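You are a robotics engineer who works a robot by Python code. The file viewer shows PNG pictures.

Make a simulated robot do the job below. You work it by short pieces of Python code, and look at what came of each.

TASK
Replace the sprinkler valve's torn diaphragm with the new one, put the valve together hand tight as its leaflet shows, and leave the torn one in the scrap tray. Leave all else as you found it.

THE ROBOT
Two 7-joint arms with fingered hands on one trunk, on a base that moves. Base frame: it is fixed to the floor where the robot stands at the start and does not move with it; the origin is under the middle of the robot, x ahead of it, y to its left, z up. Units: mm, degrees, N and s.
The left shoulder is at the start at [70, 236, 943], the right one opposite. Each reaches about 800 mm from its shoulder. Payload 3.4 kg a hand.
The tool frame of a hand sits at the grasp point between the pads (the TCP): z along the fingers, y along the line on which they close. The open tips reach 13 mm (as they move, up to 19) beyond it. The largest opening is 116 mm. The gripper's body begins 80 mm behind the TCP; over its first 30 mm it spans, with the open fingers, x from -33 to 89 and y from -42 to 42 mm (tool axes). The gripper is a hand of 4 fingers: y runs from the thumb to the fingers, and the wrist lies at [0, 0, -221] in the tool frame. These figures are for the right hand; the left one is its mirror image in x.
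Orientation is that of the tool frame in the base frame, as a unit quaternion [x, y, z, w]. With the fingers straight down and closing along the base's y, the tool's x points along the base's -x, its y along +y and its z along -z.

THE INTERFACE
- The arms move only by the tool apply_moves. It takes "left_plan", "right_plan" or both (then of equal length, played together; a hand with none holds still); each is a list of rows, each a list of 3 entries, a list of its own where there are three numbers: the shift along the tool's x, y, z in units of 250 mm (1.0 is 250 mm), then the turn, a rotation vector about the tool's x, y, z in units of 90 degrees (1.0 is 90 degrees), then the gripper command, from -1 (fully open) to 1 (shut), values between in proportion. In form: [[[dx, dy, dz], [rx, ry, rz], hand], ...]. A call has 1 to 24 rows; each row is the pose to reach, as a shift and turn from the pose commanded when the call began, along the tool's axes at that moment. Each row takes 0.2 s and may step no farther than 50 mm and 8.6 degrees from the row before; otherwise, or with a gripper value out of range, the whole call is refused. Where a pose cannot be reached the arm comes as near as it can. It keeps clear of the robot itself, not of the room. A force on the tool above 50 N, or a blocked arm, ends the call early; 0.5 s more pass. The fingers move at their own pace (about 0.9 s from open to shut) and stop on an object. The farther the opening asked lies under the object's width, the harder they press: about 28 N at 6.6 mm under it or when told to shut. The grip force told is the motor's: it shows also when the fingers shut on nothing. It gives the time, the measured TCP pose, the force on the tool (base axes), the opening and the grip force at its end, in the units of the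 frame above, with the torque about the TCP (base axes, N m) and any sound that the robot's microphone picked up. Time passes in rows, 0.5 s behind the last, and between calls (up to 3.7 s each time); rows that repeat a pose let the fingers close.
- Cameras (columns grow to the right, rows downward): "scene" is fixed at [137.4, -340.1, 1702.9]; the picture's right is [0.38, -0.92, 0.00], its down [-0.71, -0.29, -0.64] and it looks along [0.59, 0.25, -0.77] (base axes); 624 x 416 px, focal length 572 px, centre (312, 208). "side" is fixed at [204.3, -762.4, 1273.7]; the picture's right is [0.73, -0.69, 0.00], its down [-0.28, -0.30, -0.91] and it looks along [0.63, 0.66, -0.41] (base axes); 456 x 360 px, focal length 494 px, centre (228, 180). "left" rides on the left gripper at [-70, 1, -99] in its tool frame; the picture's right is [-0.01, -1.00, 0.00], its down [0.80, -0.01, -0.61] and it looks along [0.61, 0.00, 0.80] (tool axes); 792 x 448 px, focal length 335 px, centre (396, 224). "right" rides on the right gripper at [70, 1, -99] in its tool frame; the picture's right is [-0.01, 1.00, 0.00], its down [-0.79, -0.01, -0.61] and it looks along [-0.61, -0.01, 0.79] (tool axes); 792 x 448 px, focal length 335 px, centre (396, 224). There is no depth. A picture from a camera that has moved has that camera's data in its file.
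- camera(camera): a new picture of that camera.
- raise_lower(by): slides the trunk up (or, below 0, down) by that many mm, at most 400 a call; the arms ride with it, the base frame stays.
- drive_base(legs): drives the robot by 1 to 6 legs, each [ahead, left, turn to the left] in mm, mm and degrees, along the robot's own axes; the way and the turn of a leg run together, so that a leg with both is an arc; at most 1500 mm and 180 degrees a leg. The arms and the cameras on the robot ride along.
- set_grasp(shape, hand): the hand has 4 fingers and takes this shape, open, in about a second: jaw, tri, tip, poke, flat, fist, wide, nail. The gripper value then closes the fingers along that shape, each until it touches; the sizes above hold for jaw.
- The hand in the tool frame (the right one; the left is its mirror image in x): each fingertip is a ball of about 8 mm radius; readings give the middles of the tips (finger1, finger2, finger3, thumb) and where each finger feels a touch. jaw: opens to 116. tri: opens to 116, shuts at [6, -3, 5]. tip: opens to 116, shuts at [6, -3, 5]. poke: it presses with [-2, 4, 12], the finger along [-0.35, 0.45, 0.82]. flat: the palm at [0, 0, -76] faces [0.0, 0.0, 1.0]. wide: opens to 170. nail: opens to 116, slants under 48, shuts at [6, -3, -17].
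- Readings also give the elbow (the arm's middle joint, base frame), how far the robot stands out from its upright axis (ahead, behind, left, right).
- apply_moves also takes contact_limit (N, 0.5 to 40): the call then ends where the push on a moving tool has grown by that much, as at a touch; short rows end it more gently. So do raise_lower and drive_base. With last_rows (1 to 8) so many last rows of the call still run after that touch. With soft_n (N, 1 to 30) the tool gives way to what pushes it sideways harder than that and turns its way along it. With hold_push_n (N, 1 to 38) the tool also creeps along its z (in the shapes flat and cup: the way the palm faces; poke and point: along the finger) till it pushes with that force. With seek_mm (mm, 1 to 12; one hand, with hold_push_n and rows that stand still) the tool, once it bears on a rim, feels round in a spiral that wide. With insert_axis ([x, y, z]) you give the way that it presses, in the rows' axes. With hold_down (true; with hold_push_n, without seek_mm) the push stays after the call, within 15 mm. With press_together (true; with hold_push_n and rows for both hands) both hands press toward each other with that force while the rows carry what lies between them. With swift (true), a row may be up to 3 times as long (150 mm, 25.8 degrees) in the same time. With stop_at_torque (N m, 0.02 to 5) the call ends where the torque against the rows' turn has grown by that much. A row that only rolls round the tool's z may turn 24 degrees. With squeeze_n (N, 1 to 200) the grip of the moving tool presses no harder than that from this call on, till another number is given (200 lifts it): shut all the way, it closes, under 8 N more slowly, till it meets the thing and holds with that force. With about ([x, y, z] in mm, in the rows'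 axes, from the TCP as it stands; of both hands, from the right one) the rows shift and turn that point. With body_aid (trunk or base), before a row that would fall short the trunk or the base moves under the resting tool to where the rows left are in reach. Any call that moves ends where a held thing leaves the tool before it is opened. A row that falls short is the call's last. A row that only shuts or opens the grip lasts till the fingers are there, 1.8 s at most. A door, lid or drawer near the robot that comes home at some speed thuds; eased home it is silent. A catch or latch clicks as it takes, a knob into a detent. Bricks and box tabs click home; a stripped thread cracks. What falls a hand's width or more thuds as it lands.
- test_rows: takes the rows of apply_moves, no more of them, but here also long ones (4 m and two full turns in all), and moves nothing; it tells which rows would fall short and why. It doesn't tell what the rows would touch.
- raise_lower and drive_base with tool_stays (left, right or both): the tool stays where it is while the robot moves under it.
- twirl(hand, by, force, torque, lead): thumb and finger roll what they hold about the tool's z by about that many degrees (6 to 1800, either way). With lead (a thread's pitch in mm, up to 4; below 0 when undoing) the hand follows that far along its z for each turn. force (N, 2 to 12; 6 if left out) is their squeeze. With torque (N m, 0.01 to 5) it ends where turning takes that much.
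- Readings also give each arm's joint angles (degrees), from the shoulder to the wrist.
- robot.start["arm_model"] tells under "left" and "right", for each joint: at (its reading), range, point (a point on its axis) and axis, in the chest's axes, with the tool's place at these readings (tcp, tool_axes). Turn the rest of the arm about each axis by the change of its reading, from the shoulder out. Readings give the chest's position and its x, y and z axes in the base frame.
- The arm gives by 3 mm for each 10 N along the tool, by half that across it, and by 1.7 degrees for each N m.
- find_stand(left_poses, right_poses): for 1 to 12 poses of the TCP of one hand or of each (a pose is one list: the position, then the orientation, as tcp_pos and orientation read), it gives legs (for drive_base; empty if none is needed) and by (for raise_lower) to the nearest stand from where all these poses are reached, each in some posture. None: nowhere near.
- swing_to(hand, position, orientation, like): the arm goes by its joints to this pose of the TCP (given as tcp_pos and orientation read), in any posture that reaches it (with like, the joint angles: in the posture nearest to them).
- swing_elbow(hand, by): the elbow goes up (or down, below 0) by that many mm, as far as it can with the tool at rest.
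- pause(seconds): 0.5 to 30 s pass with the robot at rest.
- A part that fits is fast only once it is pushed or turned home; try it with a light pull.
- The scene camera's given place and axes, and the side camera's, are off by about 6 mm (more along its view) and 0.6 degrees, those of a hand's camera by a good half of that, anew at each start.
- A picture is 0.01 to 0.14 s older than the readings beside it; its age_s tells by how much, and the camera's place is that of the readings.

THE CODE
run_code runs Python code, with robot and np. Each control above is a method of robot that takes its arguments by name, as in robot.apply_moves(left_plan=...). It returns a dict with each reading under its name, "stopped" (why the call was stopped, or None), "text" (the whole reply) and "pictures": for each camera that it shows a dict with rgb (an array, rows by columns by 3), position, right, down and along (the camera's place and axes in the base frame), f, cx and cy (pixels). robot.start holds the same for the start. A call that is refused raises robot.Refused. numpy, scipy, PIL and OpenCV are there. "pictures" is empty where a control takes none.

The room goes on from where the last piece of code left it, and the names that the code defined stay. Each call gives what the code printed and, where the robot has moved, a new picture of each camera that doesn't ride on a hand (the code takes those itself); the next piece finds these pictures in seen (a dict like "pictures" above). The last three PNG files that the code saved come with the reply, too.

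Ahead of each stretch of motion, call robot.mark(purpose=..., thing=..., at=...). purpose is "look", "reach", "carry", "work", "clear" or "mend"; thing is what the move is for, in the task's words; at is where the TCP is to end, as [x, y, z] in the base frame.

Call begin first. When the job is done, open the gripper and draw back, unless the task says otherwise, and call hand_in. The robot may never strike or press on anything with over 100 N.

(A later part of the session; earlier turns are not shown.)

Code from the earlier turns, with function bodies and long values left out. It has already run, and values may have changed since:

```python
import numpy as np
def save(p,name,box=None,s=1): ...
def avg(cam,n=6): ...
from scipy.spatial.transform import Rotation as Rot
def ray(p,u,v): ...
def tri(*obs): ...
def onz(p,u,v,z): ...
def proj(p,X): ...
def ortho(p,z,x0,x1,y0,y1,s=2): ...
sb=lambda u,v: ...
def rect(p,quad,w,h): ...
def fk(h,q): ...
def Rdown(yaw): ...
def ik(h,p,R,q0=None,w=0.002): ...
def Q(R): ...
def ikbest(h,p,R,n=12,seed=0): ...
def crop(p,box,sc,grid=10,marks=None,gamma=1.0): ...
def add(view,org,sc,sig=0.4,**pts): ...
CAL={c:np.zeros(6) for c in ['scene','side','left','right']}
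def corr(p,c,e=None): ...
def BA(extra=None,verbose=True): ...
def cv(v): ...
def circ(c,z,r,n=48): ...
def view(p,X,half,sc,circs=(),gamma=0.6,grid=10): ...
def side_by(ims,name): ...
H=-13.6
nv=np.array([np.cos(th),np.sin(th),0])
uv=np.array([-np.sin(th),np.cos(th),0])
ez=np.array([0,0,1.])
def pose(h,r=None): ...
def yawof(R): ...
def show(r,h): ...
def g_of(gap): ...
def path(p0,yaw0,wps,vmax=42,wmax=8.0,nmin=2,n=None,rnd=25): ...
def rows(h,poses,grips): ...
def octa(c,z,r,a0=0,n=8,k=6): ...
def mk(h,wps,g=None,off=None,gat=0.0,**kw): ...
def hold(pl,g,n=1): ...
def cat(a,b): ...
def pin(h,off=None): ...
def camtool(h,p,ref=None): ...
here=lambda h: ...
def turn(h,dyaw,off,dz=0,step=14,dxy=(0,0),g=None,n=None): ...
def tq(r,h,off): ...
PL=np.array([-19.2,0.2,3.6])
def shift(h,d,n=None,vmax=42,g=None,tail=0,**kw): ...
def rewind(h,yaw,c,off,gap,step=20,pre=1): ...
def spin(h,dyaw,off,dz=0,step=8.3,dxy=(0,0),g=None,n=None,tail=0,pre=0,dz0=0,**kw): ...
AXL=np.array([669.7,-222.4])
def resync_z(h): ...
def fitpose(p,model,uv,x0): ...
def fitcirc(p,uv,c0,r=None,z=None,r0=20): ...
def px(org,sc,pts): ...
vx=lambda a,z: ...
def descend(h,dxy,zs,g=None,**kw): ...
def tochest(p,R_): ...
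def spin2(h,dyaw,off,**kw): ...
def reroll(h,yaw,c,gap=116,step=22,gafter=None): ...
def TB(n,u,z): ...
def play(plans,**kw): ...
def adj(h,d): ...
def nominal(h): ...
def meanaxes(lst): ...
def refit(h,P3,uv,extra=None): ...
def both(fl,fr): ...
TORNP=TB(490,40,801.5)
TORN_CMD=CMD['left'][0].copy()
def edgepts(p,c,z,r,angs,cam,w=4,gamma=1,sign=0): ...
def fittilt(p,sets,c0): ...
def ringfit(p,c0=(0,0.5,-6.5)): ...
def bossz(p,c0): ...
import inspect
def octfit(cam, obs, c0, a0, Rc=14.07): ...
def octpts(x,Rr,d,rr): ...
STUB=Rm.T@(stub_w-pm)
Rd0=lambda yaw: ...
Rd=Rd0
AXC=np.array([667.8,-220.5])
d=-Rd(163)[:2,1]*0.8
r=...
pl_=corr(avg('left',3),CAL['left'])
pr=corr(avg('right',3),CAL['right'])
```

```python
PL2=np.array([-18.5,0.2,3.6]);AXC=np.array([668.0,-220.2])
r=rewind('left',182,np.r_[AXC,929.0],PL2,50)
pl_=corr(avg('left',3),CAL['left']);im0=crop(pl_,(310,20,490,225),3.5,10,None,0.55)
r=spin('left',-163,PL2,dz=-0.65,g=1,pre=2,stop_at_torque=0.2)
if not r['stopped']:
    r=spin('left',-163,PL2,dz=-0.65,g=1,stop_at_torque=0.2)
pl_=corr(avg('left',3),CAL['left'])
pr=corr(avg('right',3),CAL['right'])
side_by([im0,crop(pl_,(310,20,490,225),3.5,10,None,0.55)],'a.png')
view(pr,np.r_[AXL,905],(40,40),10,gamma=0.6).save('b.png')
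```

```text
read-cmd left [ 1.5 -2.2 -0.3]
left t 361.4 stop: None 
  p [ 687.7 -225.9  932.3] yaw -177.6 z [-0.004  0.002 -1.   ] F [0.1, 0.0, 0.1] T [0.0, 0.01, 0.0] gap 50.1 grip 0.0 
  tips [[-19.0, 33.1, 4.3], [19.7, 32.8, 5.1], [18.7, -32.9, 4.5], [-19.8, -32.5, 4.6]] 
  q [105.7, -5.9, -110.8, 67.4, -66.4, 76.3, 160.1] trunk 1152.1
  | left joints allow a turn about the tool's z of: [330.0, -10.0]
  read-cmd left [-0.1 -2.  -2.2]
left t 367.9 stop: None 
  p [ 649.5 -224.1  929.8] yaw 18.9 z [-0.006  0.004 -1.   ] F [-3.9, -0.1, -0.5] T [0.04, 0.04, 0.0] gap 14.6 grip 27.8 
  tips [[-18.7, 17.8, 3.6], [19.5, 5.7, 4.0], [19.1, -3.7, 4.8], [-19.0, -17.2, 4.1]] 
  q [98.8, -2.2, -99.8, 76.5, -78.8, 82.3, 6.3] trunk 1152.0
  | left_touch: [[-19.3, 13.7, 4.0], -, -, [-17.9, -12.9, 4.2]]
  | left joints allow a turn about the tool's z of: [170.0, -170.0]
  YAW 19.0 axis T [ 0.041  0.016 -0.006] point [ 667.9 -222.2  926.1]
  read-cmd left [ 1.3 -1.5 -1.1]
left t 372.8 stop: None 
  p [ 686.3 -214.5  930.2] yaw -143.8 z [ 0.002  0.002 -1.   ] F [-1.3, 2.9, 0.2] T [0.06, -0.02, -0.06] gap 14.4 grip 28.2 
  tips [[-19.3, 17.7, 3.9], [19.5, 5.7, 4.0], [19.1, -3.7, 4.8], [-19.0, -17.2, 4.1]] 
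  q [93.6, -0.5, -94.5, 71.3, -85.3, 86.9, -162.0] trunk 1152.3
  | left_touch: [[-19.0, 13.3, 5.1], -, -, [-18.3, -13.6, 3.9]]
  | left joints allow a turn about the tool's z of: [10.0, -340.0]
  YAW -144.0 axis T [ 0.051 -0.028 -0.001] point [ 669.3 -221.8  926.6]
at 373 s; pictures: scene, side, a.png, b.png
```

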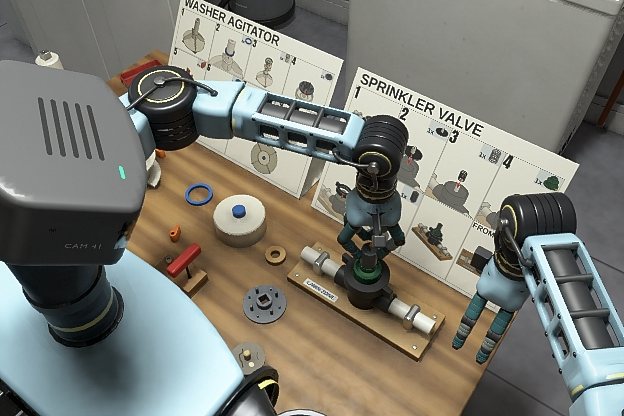

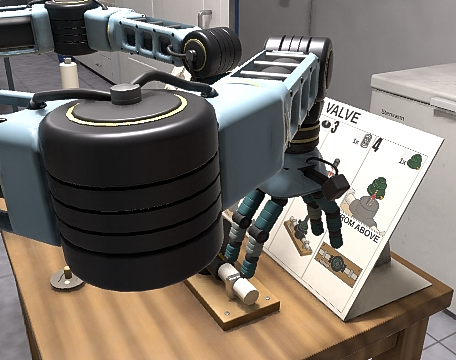

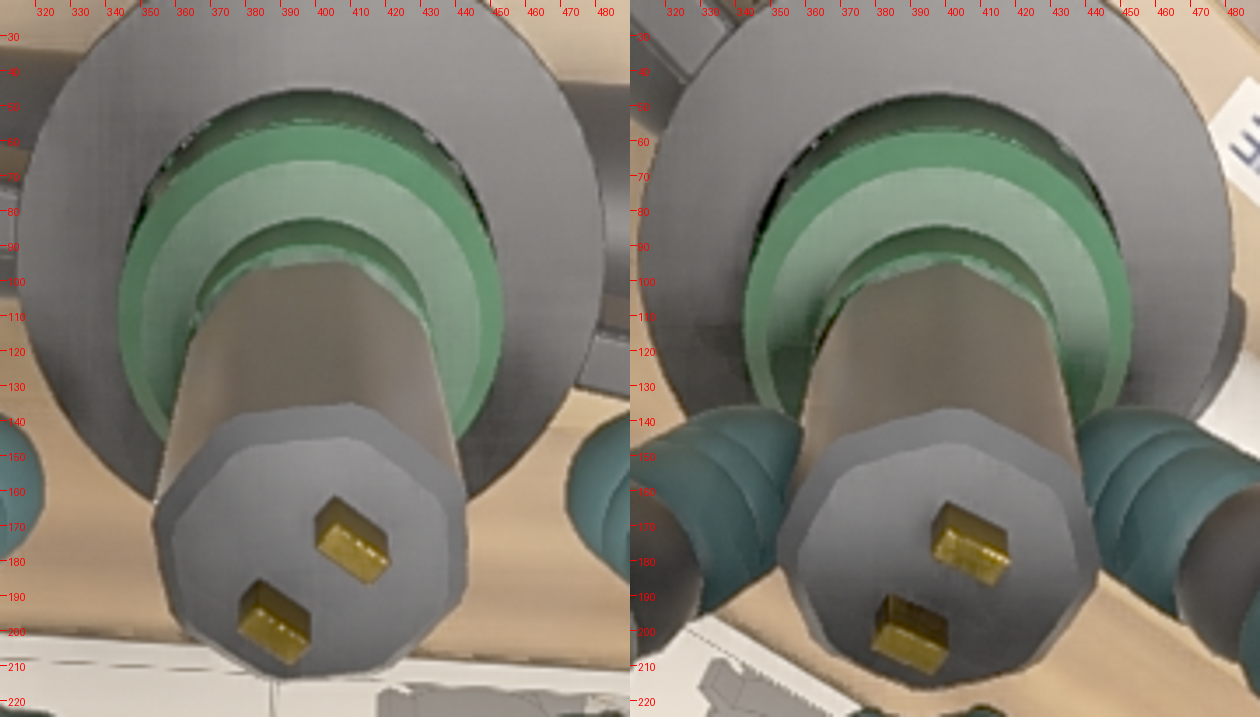

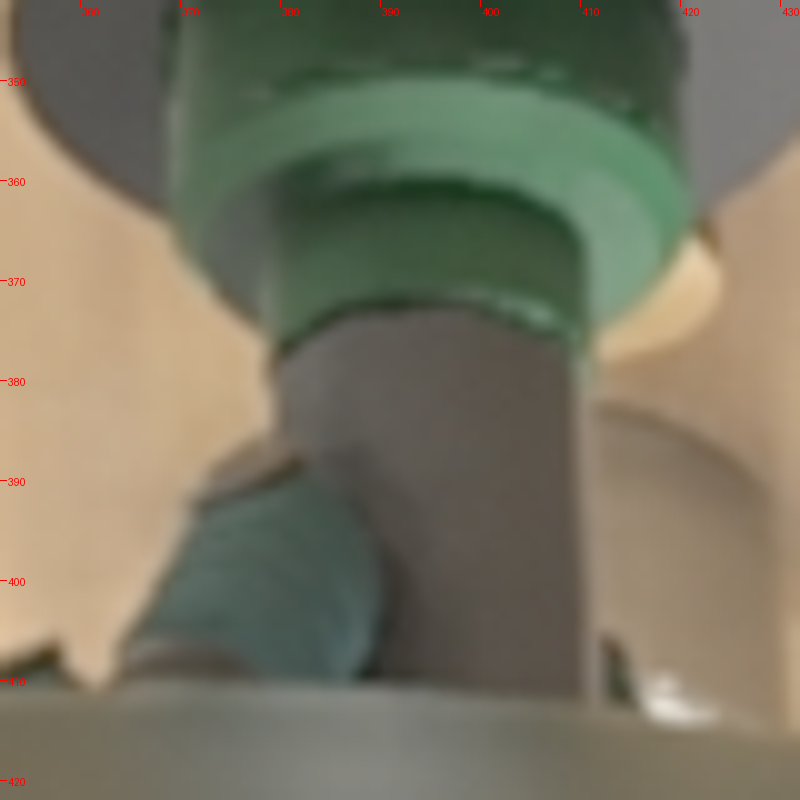

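```python
r=rewind('left',100,np.r_[AXC,927.3],PL2,50)
pl_=corr(avg('left',3),CAL['left']);im0=crop(pl_,(310,20,490,225),3.5,10,None,0.55)
r=spin('left',-110,PL2,dz=-0.45,g=1,pre=2,step=6,stop_at_torque=0.2)
pl_=corr(avg('left',3),CAL['left'])
pr=corr(avg('right',3),CAL['right'])
side_by([im0,crop(pl_,(310,20,490,225),3.5,10,None,0.55)],'a.png')
view(pr,np.r_[AXL,905],(40,40),10,gamma=0.6).save('b.png')
```

```text
read-cmd left [ 1.4 -1.5  0.3]
left t 377.2 stop: None 
  p [ 668.4 -240.2  931.2] yaw 100.3 z [-0.001  0.001 -1.   ] F [-0.2, 0.2, -0.3] T [0.02, 0.02, 0.01] gap 50.5 grip 0.1 
  tips [[-19.8, 33.2, 4.0], [18.7, 32.6, 4.2], [19.0, -33.2, 5.4], [-18.7, -33.9, 4.3]] 
  q [100.7, -7.3, -103.6, 67.1, -74.1, 80.7, 82.2] trunk 1151.8
  | left joints allow a turn about the tool's z of: [250.0, -90.0]
  read-cmd left [ 0.  -2.9 -1.2]
left t 383.1 stop: None 
  p [ 651.  -215.9  929.2] yaw -9.8 z [-0.003 -0.004 -1.   ] F [-3.0, -0.3, -0.2] T [0.06, -0.03, 0.01] gap 14.4 grip 27.5 
  tips [[-18.8, 20.4, 4.3], [18.2, 5.4, 5.1], [19.1, -4.5, 4.6], [-18.9, -17.3, 3.7]] 
  q [98.3, 0.0, -99.3, 79.1, -80.1, 82.3, -21.9] trunk 1151.5
  | left_touch: [[-18.9, 15.1, 4.4], -, -, [-19.2, -12.3, 2.6]]
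  | left joints allow a turn about the tool's z of: [150.0, -200.0]
  YAW -10.0 axis T [ 0.06  -0.044  0.037] point [ 668.  -223.1  925.6]
at 383 s; pictures: scene, side, a.png, b.png
```

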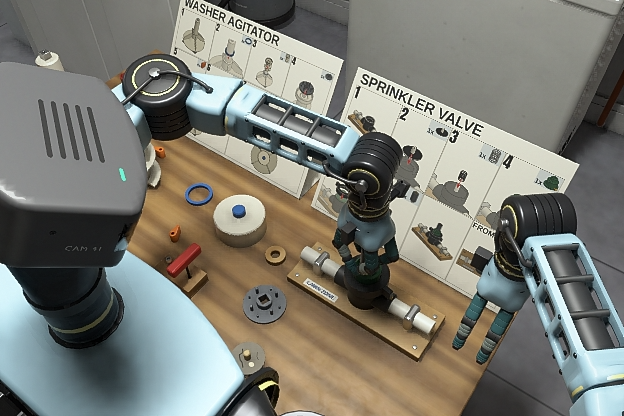

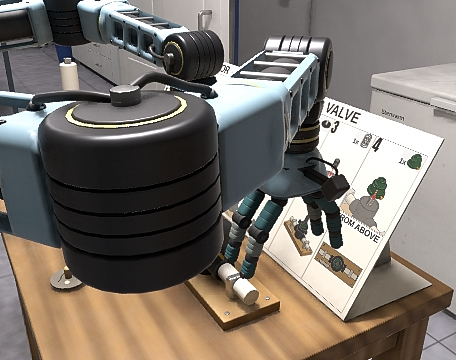

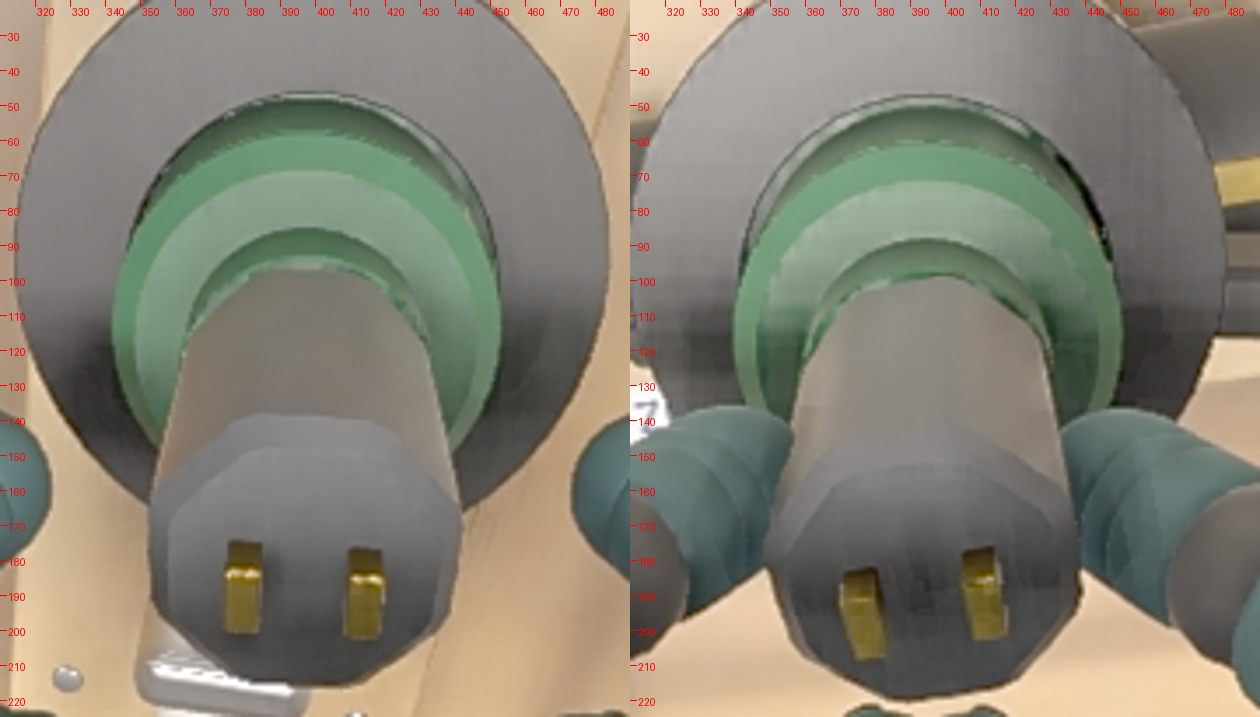

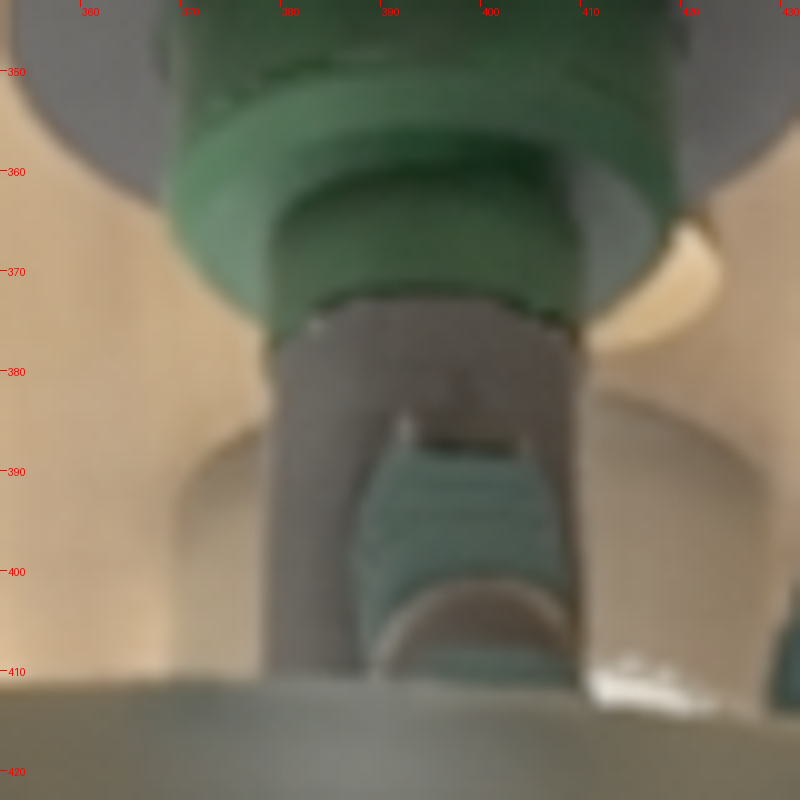

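```python
im0=crop(pl_,(310,20,490,225),3.5,10,None,0.55)
r=spin('left',-70,PL2,dz=-0.3,g=1,step=3.6,stop_at_torque=0.2)
pl_=corr(avg('left',3),CAL['left'])
pr=corr(avg('right',3),CAL['right'])
side_by([im0,crop(pl_,(310,20,490,225),3.5,10,None,0.55)],'a.png')
view(pr,np.r_[AXL,905],(40,40),10,gamma=0.6).save('b.png')
```

```text
cmd now [ 667.  -201.7  930.2  -74.1]
left t 388.1 stop: stopped in row 21 (left hand): the torque grew by the amount asked; the commanded pose is now the measured one 
  p [ 667.3 -202.7  929.7] yaw -74.0 z [-0.004  0.004 -1.   ] F [-3.6, 0.9, 1.1] T [0.0, 0.02, 0.2] gap 14.9 grip 28.0 
  tips [[-18.3, 18.8, 2.9], [18.2, 5.4, 5.1], [19.1, -4.5, 4.6], [-19.9, -19.0, 2.4]] 
  q [95.9, 2.4, -96.9, 78.7, -82.8, 84.8, -88.3] trunk 1151.5
  | left_touch: [[-19.4, 14.0, 3.2], -, -, [-18.7, -12.8, 3.3]]
  | left joints allow a turn about the tool's z of: [80.0, -260.0]
  | stopped in row 21 (left hand): the torque grew by the amount asked; the commanded pose is now the measured one
  YAW -74.1 axis T [0.017 0.008 0.266] point [ 668.3 -221.2  926. ]
at 388 s; pictures: scene, side, a.png, b.png
```

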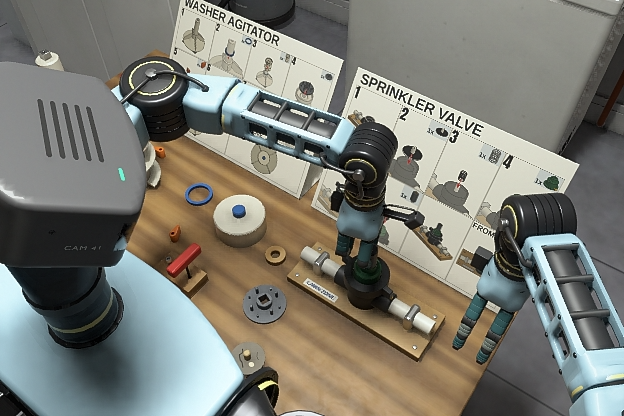

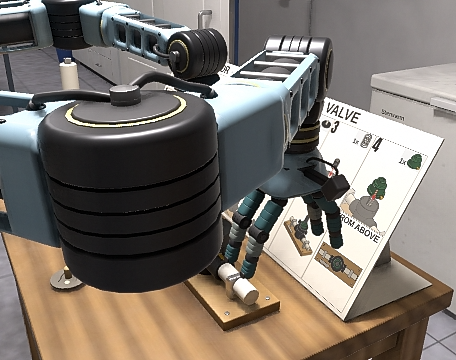

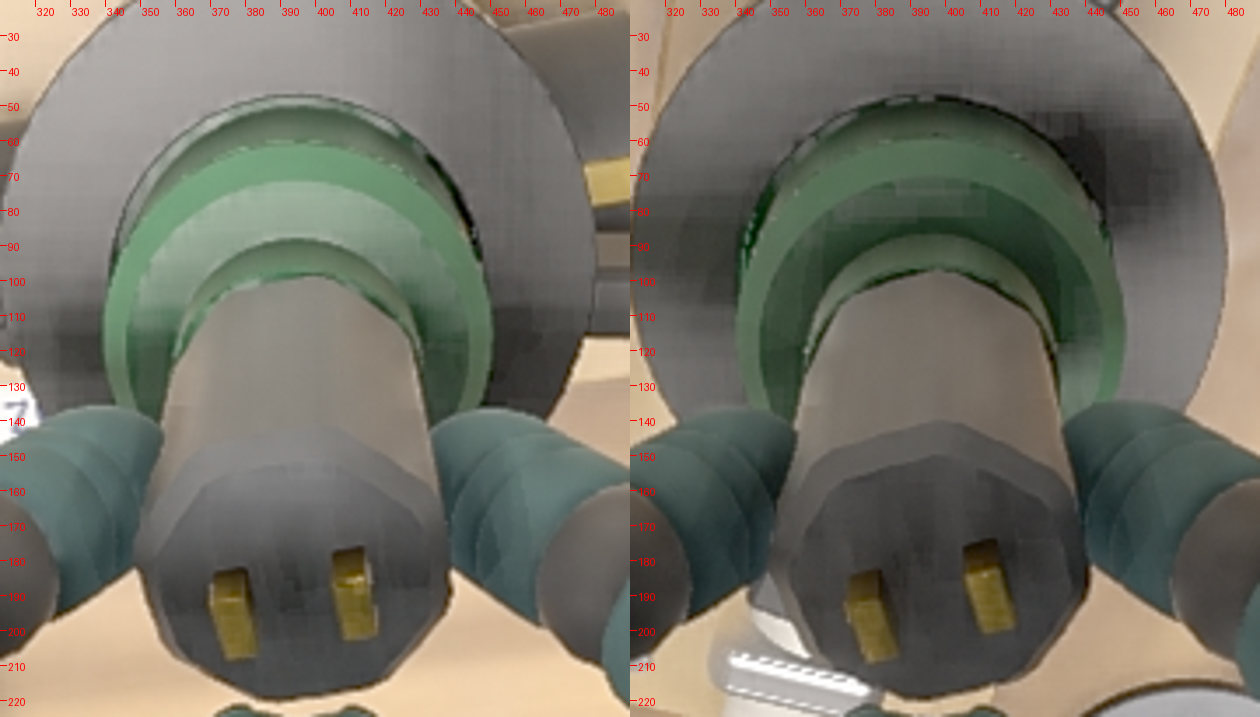

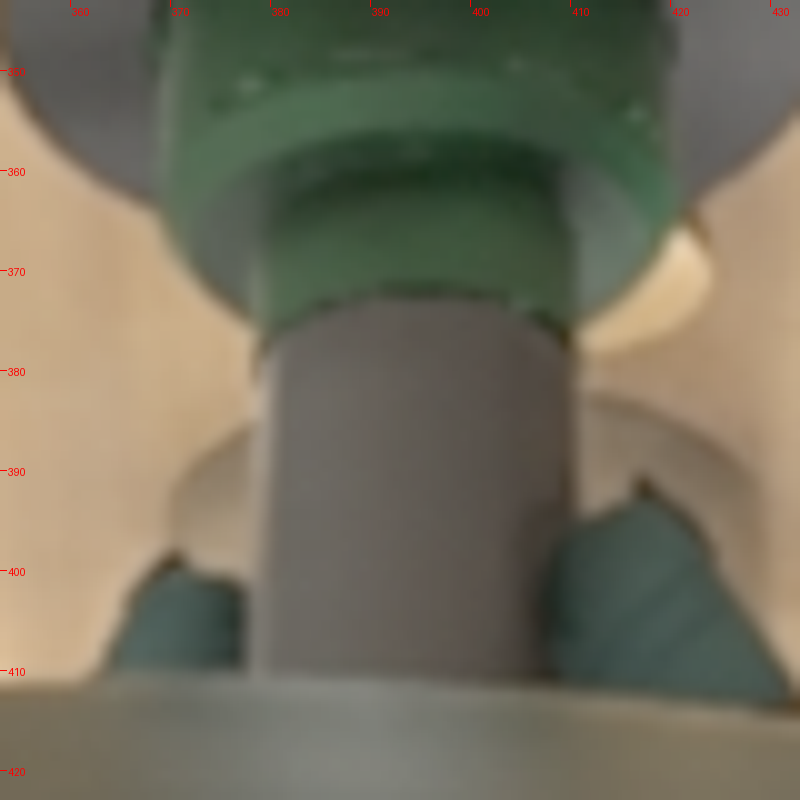

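```python
im0=crop(pl_,(340,120,460,225),5,10,None,0.55)
r=spin('left',-9,PL2,g=1,step=2,tail=2,stop_at_torque=0.25)
pl_=corr(avg('left',3),CAL['left'])
side_by([im0,crop(pl_,(340,120,460,225),5,10,None,0.55)],'a.png')
```

```text
cmd now [ 667.8 -201.7  930.2  -76.3]
left t 389.5 stop: stopped in row 4 (left hand): the torque grew by the amount asked; the commanded pose is now the measured one 
  p [ 668.5 -202.9  929. ] yaw -76.1 z [-0.006  0.008 -1.   ] F [-1.8, -0.6, -0.4] T [0.05, 0.03, 0.44] gap 14.8 grip 28.1 
  tips [[-18.3, 18.8, 2.9], [18.2, 5.4, 5.1], [19.1, -4.5, 4.6], [-19.4, -18.3, 3.0]] 
  q [95.8, 2.4, -96.7, 78.5, -82.7, 85.1, -90.5] trunk 1151.5
  | left_touch: [[-19.5, 14.4, 3.1], -, -, [-19.3, -13.4, 4.2]]
  | left joints allow a turn about the tool's z of: [80.0, -270.0]
  | stopped in row 4 (left hand): the torque grew by the amount asked; the commanded pose is now the measured one
  YAW -76.3 axis T [0.045 0.023 0.473] point [ 668.8 -221.4  925.2]
at 390 s; pictures: scene, side, a.png
```

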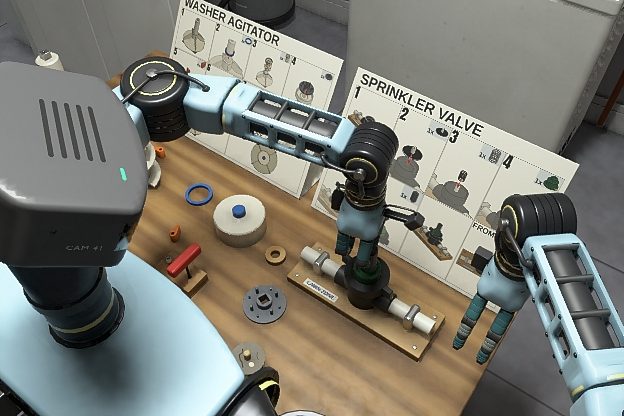

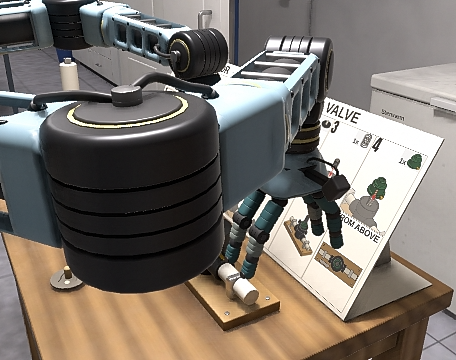

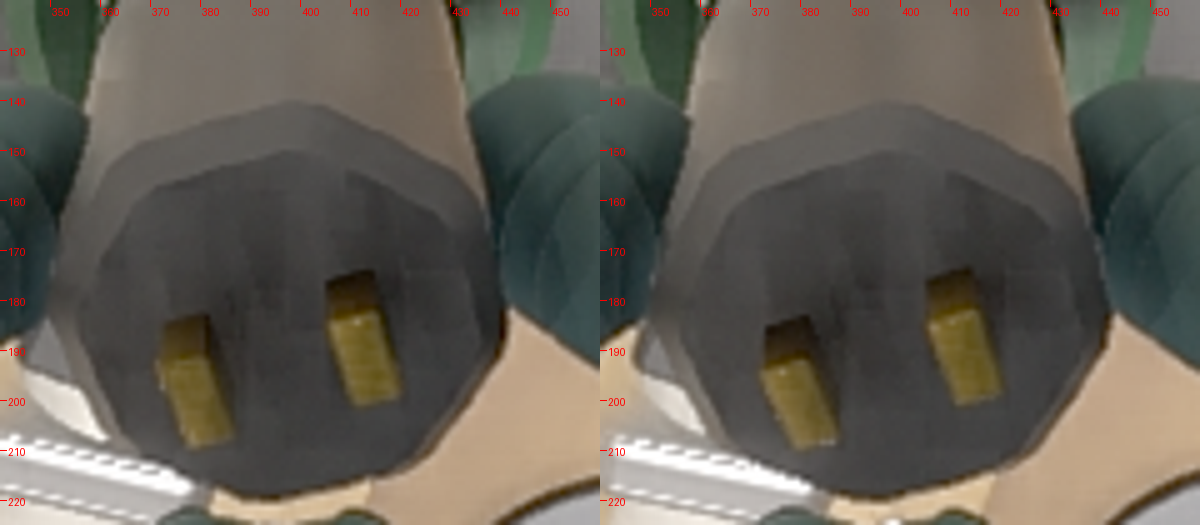

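```python
s0=corr(robot.start['pictures']['scene'],CAL['scene']);d0=corr(robot.start['pictures']['side'],CAL['side'])
sc=corr(avg('scene',6),CAL['scene']);sd=corr(avg('side',6),CAL['side'])
side_by([crop(s0,(0,0,260,220),3.2,20,None,0.8),crop(sc,(0,0,260,220),3.2,20,None,0.8)],'a.png')
crop(d0,(0,0,260,220),4,20,None,0.8).save('b.png')
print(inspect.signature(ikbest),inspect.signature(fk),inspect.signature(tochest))
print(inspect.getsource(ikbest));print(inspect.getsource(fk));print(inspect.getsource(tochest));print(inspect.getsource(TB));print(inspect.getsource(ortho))
print(robot.start['arm_model']['left'])
```

```text
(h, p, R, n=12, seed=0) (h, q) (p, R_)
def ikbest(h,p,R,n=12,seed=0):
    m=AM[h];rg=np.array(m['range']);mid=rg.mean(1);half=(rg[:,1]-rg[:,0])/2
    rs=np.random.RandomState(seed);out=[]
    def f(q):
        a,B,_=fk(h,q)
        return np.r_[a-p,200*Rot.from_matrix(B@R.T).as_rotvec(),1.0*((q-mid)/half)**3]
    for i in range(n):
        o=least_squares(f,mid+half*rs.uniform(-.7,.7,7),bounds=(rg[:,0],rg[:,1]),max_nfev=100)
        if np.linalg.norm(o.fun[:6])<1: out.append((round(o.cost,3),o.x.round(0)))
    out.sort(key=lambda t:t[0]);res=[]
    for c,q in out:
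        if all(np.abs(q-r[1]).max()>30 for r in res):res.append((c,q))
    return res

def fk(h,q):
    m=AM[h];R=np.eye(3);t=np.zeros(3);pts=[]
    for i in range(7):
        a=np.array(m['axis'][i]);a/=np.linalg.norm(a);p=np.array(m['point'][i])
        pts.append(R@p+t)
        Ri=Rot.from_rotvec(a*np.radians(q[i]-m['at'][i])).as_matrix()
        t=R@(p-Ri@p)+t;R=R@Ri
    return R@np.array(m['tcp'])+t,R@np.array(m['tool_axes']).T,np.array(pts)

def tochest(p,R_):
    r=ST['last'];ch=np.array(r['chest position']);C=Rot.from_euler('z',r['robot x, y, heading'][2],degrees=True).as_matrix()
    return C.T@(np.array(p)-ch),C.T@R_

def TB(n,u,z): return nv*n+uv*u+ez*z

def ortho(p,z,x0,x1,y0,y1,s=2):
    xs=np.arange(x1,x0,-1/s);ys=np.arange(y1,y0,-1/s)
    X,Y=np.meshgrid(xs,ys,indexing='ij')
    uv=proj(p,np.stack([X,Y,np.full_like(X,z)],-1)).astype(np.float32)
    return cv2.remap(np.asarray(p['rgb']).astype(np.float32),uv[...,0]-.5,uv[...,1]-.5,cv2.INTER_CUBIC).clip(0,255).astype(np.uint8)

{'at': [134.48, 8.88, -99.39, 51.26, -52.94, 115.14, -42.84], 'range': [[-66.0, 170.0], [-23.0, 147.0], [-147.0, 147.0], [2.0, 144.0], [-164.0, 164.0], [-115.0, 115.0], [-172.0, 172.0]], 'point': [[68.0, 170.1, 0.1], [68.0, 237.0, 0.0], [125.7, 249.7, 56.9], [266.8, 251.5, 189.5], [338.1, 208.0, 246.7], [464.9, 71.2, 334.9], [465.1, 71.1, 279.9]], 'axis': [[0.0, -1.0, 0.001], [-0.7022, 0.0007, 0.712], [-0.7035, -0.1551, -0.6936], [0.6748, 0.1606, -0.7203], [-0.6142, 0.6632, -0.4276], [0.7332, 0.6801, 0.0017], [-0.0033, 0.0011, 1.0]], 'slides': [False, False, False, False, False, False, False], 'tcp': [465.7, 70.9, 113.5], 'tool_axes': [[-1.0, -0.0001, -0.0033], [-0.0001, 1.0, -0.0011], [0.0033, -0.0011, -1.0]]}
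at 390 s; pictures: a.png, b.png
```

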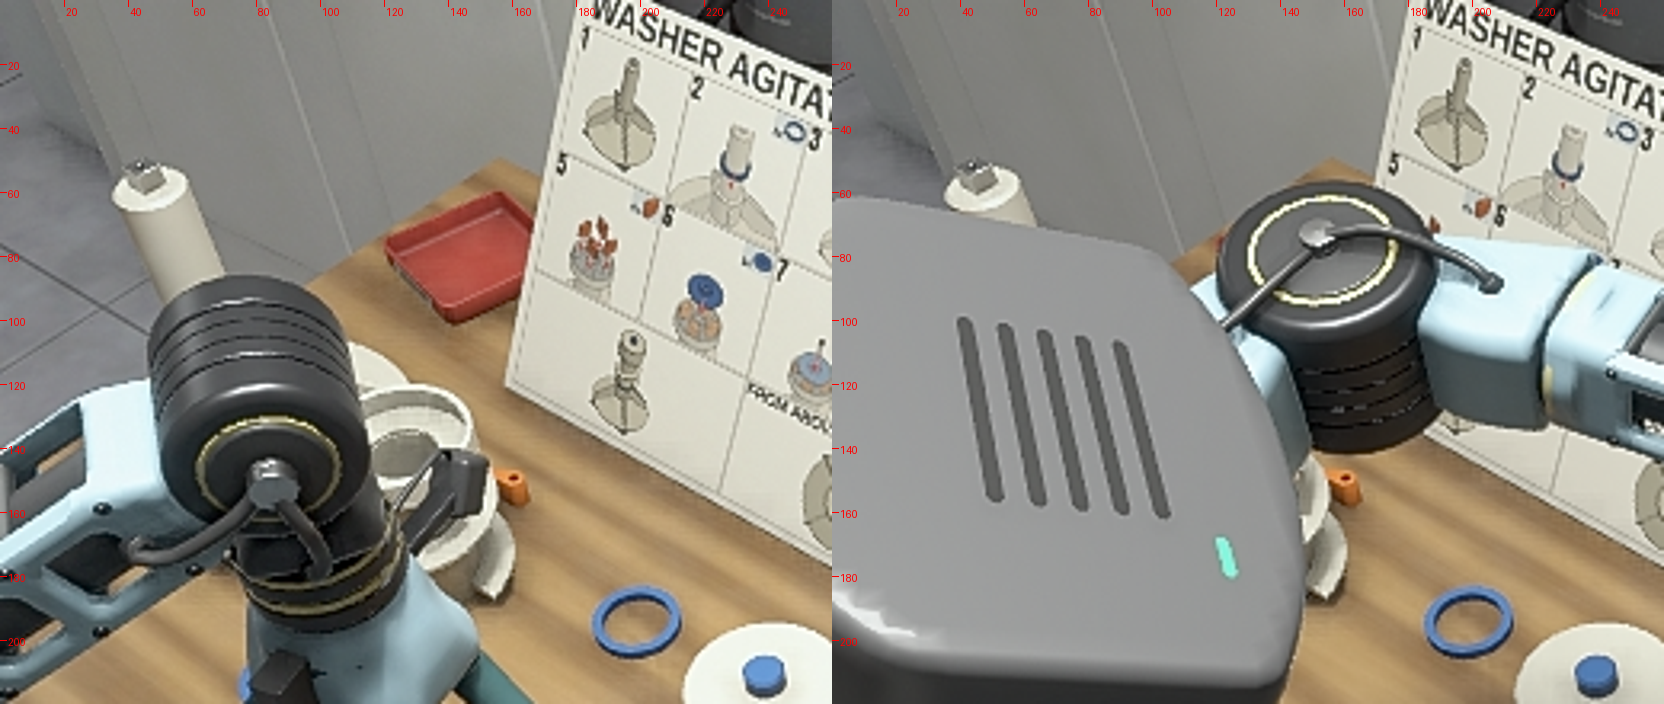

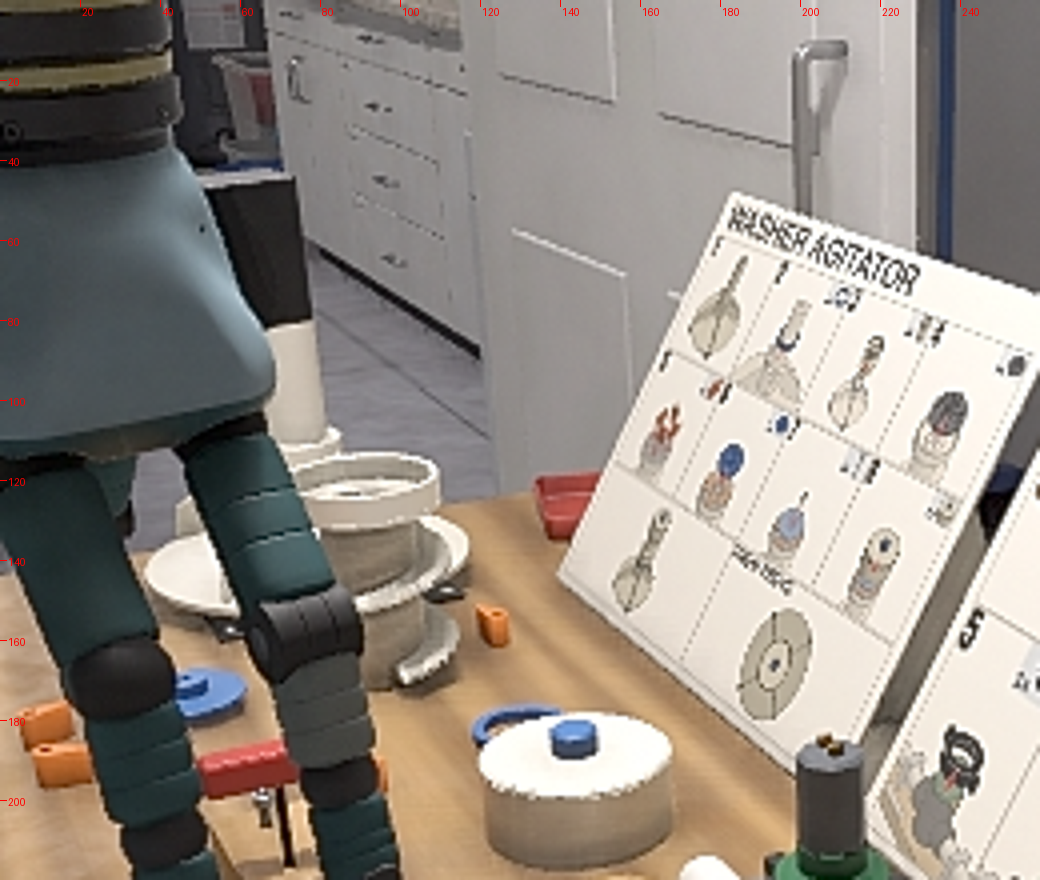

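```python
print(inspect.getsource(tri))
side_by([crop(sd,(30,30,130,130),7,10,None,0.8),crop(s0,(105,40,185,125),8,10,None,0.8)],'a.png')
def nu(X): return np.array([X@nv,X@uv,X[2]]).round(0)
for nm,a,b in [('post top',(45.5,51),(68.5,58)),('leaflet bl',(158,120),(139.5,143.5))]:
    print(nm,tri([(s0,*a),(sd if nm=='post top' else d0,*b)]))
```

```text
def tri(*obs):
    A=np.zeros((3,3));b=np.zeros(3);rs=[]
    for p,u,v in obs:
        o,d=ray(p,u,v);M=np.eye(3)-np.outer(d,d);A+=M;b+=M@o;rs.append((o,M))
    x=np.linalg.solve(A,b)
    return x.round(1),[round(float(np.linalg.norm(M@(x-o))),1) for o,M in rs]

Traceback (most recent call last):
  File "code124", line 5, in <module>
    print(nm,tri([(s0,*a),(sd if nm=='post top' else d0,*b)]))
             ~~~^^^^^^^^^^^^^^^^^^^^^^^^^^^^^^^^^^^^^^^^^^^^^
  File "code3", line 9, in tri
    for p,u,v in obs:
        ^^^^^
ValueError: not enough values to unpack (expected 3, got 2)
at 390 s; pictures: a.png
```

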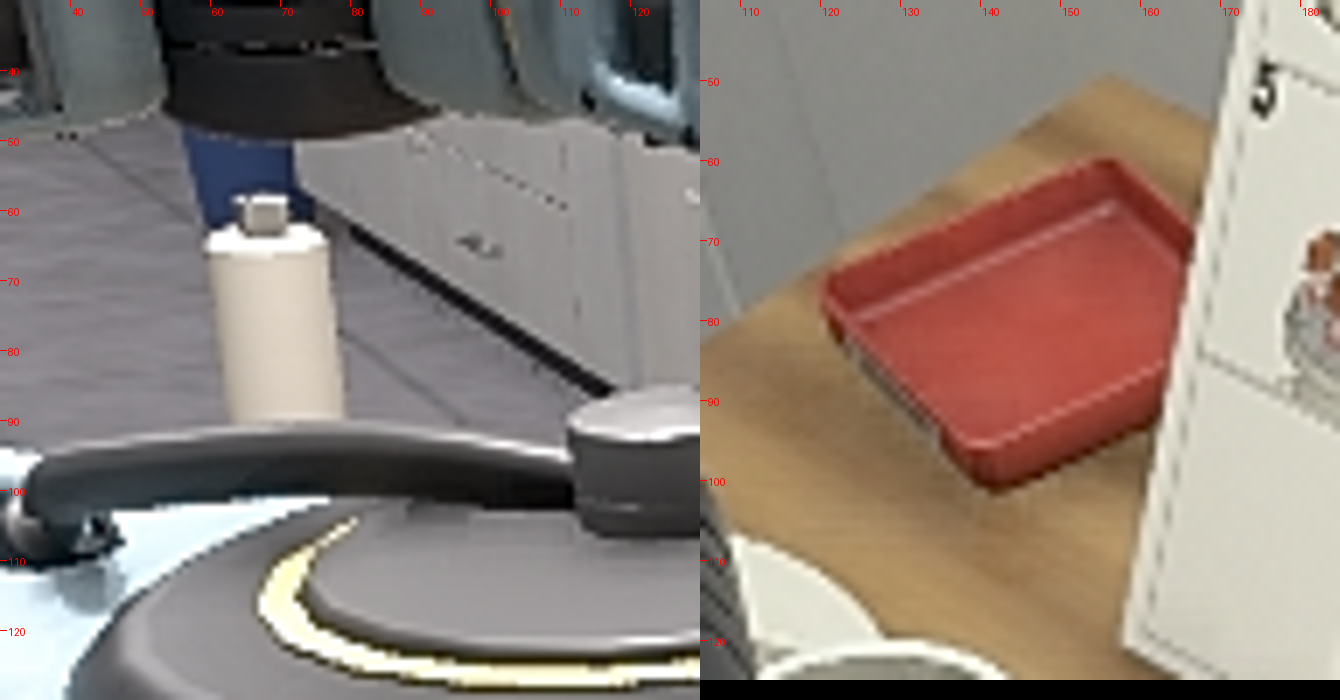

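```python
for nm,obs in [('post top',[(s0,45.3,52),(sd,67.5,58.5)]),('leaflet bl',[(s0,158,120),(d0,139.5,143.5)]),('tray near-left rim',[(s0,120.3,75.5),(d0,133.5,120)]),('tray near-right rim',[(s0,140,96),(d0,137.5,129)]),('auger top',[(s0,126,129),(d0,90.5,117)])]:
    X,e=tri(*obs);print(nm,X,e,nu(X))
for nm,w in [('NL',(120.3,75.5)),('FL',(155.5,59.5)),('NR',(140,96))]:
    print(nm,nu(onz(s0,*w,797)))
for nm,w in [('table far-left',(156,49)),('table left edge',(105,83))]:
    print(nm,nu(onz(s0,*w,778.5)))
print('leaflet top-left ray');
o,d=ray(d0,183,48)
for z in (1020,1040,1060): print(nu(o+d*(z-o[2])/d[2]))
print('cabinet floor points',[nu(onz(s0,*w,0)) for w in [(30,50),(20,28),(5,0),(95,88)]])
print('side cab',[nu(onz(d0,*w,0)) for w in [(120,89),(78,62),(125,123)]])
```

```text
post top [ 815.1  505.4 1030.2] [0.9, 0.9] [ 673.  683. 1030.]
leaflet bl [942.6 387.6 787.6] [0.3, 0.3] [825. 598. 788.]
tray near-left rim [1036.   554.3  801.2] [1.9, 1.9] [877. 782. 801.]
tray near-right rim [987.4 462.3 803. ] [0.0, 0.0] [851. 682. 803.]
auger top [773.8 327.6 918.5] [5.6, 5.6] [675. 500. 918.]
NL [882. 788. 797.]
FL [981. 764. 797.]
NR [855. 688. 797.]
table far-left [1031.  819.  778.]
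table left edge [852. 819. 778.]
leaflet top-left ray
[1036.  734. 1020.]
[ 985.  623. 1040.]
[ 933.  511. 1060.]
cabinet floor points [array([1348., 2272.,    0.]), array([1438., 2476.,    0.]), array([1557., 2774.,    0.]), array([1338., 1774.,    0.])]
side cab [array([1973., 4386.,    0.]), array([1973., 6112.,    0.]), array([1622., 3219.,    0.])]
at 390 s; pictures: none, as the robot has not moved
```

```python
POST=TB(673,683,1030);TRAY=TB(913,720,781)
PLs=np.array([-19,0,4.2])
def segd(a,b,p):
    t=np.clip((p-a)@(b-a)/((b-a)@(b-a)),0,1);return np.linalg.norm(a+t*(b-a)-p)
def evalstand(n,u,hd,zc,P,yaw):
    C=Rot.from_euler('z',H+hd,degrees=True).as_matrix();ch=TB(n,u,zc)+C@np.array([5.5,2.6,0])
    R_=Rd(yaw);p=P-R_@PLs
    res=ikbest('left',C.T@(p-ch),C.T@R_,n=6)
    for c,q in res[:2]:
        _,_,pts=fk('left',q);W=np.array([C@x+ch for x in pts])
        print('  q',q,'sh',nu(W[1]),'el',nu(W[3]),'wr',nu(W[5]),'post dist %.0f %.0f'%(segd(W[1],W[3],POST),segd(W[3],W[5],POST)))
    if not res: print('  none')
for n,u,hd,zc in [(250,500,0,1200),(250,520,-20,1200),(250,540,-30,1200),(250,540,-30,1250),(240,550,-40,1250),(220,550,-40,1250)]:
    print(n,u,hd,zc)
    evalstand(n,u,hd,zc,TRAY+ez*23,75)
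    evalstand(n,u,hd,zc,TRAY+ez*300,75)
p_=TRAY+ez*23-Rd(75)@PLs
print(robot.find_stand(left_poses=[list(map(float,p_))+list(map(float,Rot.from_matrix(Rd(75)).as_quat()))])['text'])
print(robot.start['text'])
```

```text
250 500 0 1200
  none
  none
250 520 -20 1200
  q [ 69.  47. -88.  57. -95.  72.  15.] sh [ 401.  720. 1200.] el [ 645.  823. 1127.] wr [ 906.  702. 1026.] post dist 173 132
  q [  67.   47.  -83.   57.   82.  -73. -165.] sh [ 401.  720. 1200.] el [ 644.  824. 1122.] wr [ 908.  703. 1032.] post dist 171 132
  q [ 111.   51. -104.   65.  -79.   97.   18.] sh [ 401.  720. 1200.] el [ 640.  841. 1263.] wr [ 906.  701. 1310.] post dist 267 276
  q [-50. 137.  39.  65. -55.  85.  12.] sh [ 401.  720. 1200.] el [ 626.  823. 1320.] wr [ 907.  704. 1309.] post dist 293 307
250 540 -30 1200
  q [ 62.  64. -82.  71. -96.  70.  22.] sh [ 433.  711. 1200.] el [ 663.  848. 1135.] wr [ 906.  699. 1028.] post dist 190 150
  q [  59.   64.  -78.   71.   82.  -71. -159.] sh [ 433.  711. 1200.] el [ 661.  849. 1130.] wr [ 906.  701. 1027.] post dist 189 149
  q [-33. 125.  23.  77. -58.  83.  17.] sh [ 433.  711. 1200.] el [ 640.  843. 1325.] wr [ 910.  703. 1305.] post dist 281 314
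  q [ 112.   69. -100.   77.  -85.  102.   23.] sh [ 433.  711. 1200.] el [ 657.  865. 1242.] wr [ 909.  706. 1309.] post dist 252 273
250 540 -30 1250
  q [ 57.  59. -81.  62. -96.  65.  19.] sh [ 433.  711. 1250.] el [ 666.  831. 1164.] wr [ 911.  705. 1034.] post dist 199 156
  q [  54.   58.  -77.   62.   82.  -66. -161.] sh [ 433.  711. 1250.] el [ 664.  829. 1156.] wr [ 908.  700. 1027.] post dist 193 149
  q [102.  71. -96.  80. -87.  96.  24.] sh [ 433.  711. 1250.] el [ 657.  870. 1271.] wr [ 909.  702. 1305.] post dist 284 292
  q [ -41.  119.   31.   80.  114.  -81. -159.] sh [ 433.  711. 1250.] el [ 648.  855. 1344.] wr [ 909.  701. 1309.] post dist 312 328
240 550 -40 1250
  q [ 41.  73. -69.  69. -94.  61.  20.] sh [ 450.  686. 1250.] el [ 672.  831. 1177.] wr [ 907.  706. 1028.] post dist 205 161
  q [ 45.   2.  74.  69. -42. -88. 139.] sh [ 450.  686. 1250.] el [ 626.  587. 1063.] wr [ 907.  700. 1027.] post dist 112 76
  q [ -9. 114.  -5.  86. -64.  78.  19.] sh [ 450.  686. 1250.] el [ 646.  850. 1353.] wr [ 908.  703. 1303.] post dist 304 329
  q [112.  -2. 104.  86.  66.  80. -54.] sh [ 450.  686. 1250.] el [ 659.  535. 1347.] wr [ 908.  704. 1302.] post dist 299 320
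220 550 -40 1250
  q [ 47.  69. -74.  61. -91.  62.  15.] sh [ 430.  686. 1250.] el [ 662.  813. 1171.] wr [ 907.  704. 1027.] post dist 192 148
  q [ 46.   7.  72.  61. -41. -86. 143.] sh [ 430.  686. 1250.] el [ 622.  604. 1070.] wr [ 907.  702. 1028.] post dist 102 65
  q [-18. 115.   2.  79. -62.  79.  16.] sh [ 430.  686. 1250.] el [ 638.  835. 1352.] wr [ 909.  704. 1306.] post dist 312 327
  q [ 93.  83. -84.  79. -92. 100.  21.] sh [ 430.  686. 1250.] el [ 650.  852. 1256.] wr [ 909.  700. 1303.] post dist 269 275
legs: [[150.0, 225.0, 0.0], [0.0, 0.0, -15.0]]
by: 0.0
t: 0.0
left_tcp_pos: [469.9, 69.5, 1054.0]
left_orientation: [-0.001, 1.0, -0.001, -0.001]
left_ft_force: [0.3, 0.2, -1.5]
left_wrist_torque: [0.0, 0.04, 0.01]
left_finger_gap: 115.7
left_grip_force: 0.0
left_shape: jaw
left_fingertips: [[-19.7, 66.3, 5.5], [19.3, 66.2, 5.5], [19.4, -65.7, 5.2], [-19.5, -65.5, 5.3]]
left_joint angles: [134.5, 8.9, -99.4, 51.3, -52.9, 115.1, -42.8]
left_elbow: [267.0, 250.9, 1129.1]
right_tcp_pos: [348.8, -354.4, 1086.3]
right_orientation: [0.001, 1.0, 0.001, -0.001]
right_ft_force: [0.3, -0.2, -1.1]
right_wrist_torque: [0.02, 0.01, 0.01]
right_finger_gap: 116.1
right_grip_force: 0.1
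right_shape: jaw
right_fingertips: [[19.1, 66.1, 4.8], [-19.4, 65.7, 4.8], [-18.3, -66.0, 6.2], [18.7, -65.8, 4.6]]
right_joint angles: [5.0, 143.8, 19.1, 82.0, -34.8, 112.5, 101.2]
right_elbow: [78.1, -389.9, 1167.3]
trunk travel left (down, up): [-450.0, 490.0]
robot x, y, heading: [0.2, -0.3, -0.1]
stands out: [566.0, 263.0, 320.0, 462.0]
chest position: [0.8, -0.8, 943.1]
chest axes: [[1.0, 0.0, -0.0022], [0.0, 1.0, 0.001], [0.0022, -0.001, 1.0]]
at 390 s; pictures: scene, side
```

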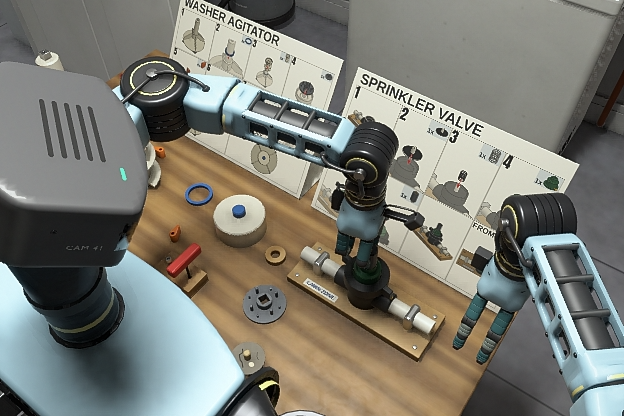

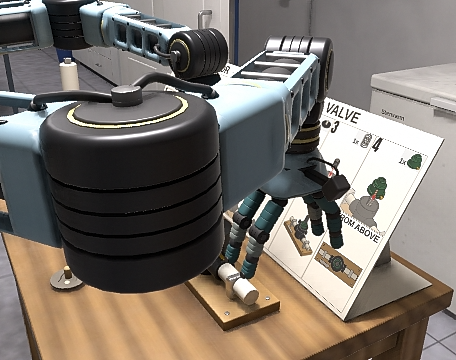

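```python
pl_=corr(avg('left',4),CAL['left'])
crop(pl_,(0,0,792,448),1.6,50,None,0.7).save('l.png')
pl2=mk('left',[(np.r_[AXC,975.],-72),(TB(560,10,975),-30),(np.r_[TORNP[:2],850.],0)],off=PLs,g=g_of(40),n=13)
print(TORNP,TORN_CMD)
print([np.r_[nu(p+R@PLs),round(y)].tolist() for (p,R),y in zip(pl2[0],pl2[2])])
pl3=cat(pl2,([(np.r_[TORNP[:2],803.4]-Rd(0)@PLs,Rd(0))],[0],[0]))
print(robot.test_rows(left_plan=rows('left',pl3[0],pl3[1]))['text'])
```

```text
[485.66657481 -76.3411954  801.5       ] [481.19887466 -94.80845441 807.60769231]
[[701.0, -57.0, 942.0, -75.0], [696.0, -55.0, 969.0, -71.0], [674.0, -44.0, 975.0, -64.0], [651.0, -33.0, 975.0, -57.0], [628.0, -22.0, 975.0, -50.0], [605.0, -11.0, 975.0, -43.0], [581.0, -0.0, 975.0, -36.0], [560.0, 10.0, 968.0, -29.0], [543.0, 17.0, 944.0, -23.0], [526.0, 24.0, 915.0, -16.0], [510.0, 31.0, 886.0, -9.0], [497.0, 37.0, 863.0, -3.0], [490.0, 40.0, 850.0, 0.0]]
every row is in reach
left fingertips at the last pose, as now bent (base frame): [[492.0, -57.0, 806.0], [451.0, -61.0, 804.0], [449.0, -70.0, 805.0], [483.0, -93.0, 805.0]]
at 390 s; pictures: scene, side, l.png
```

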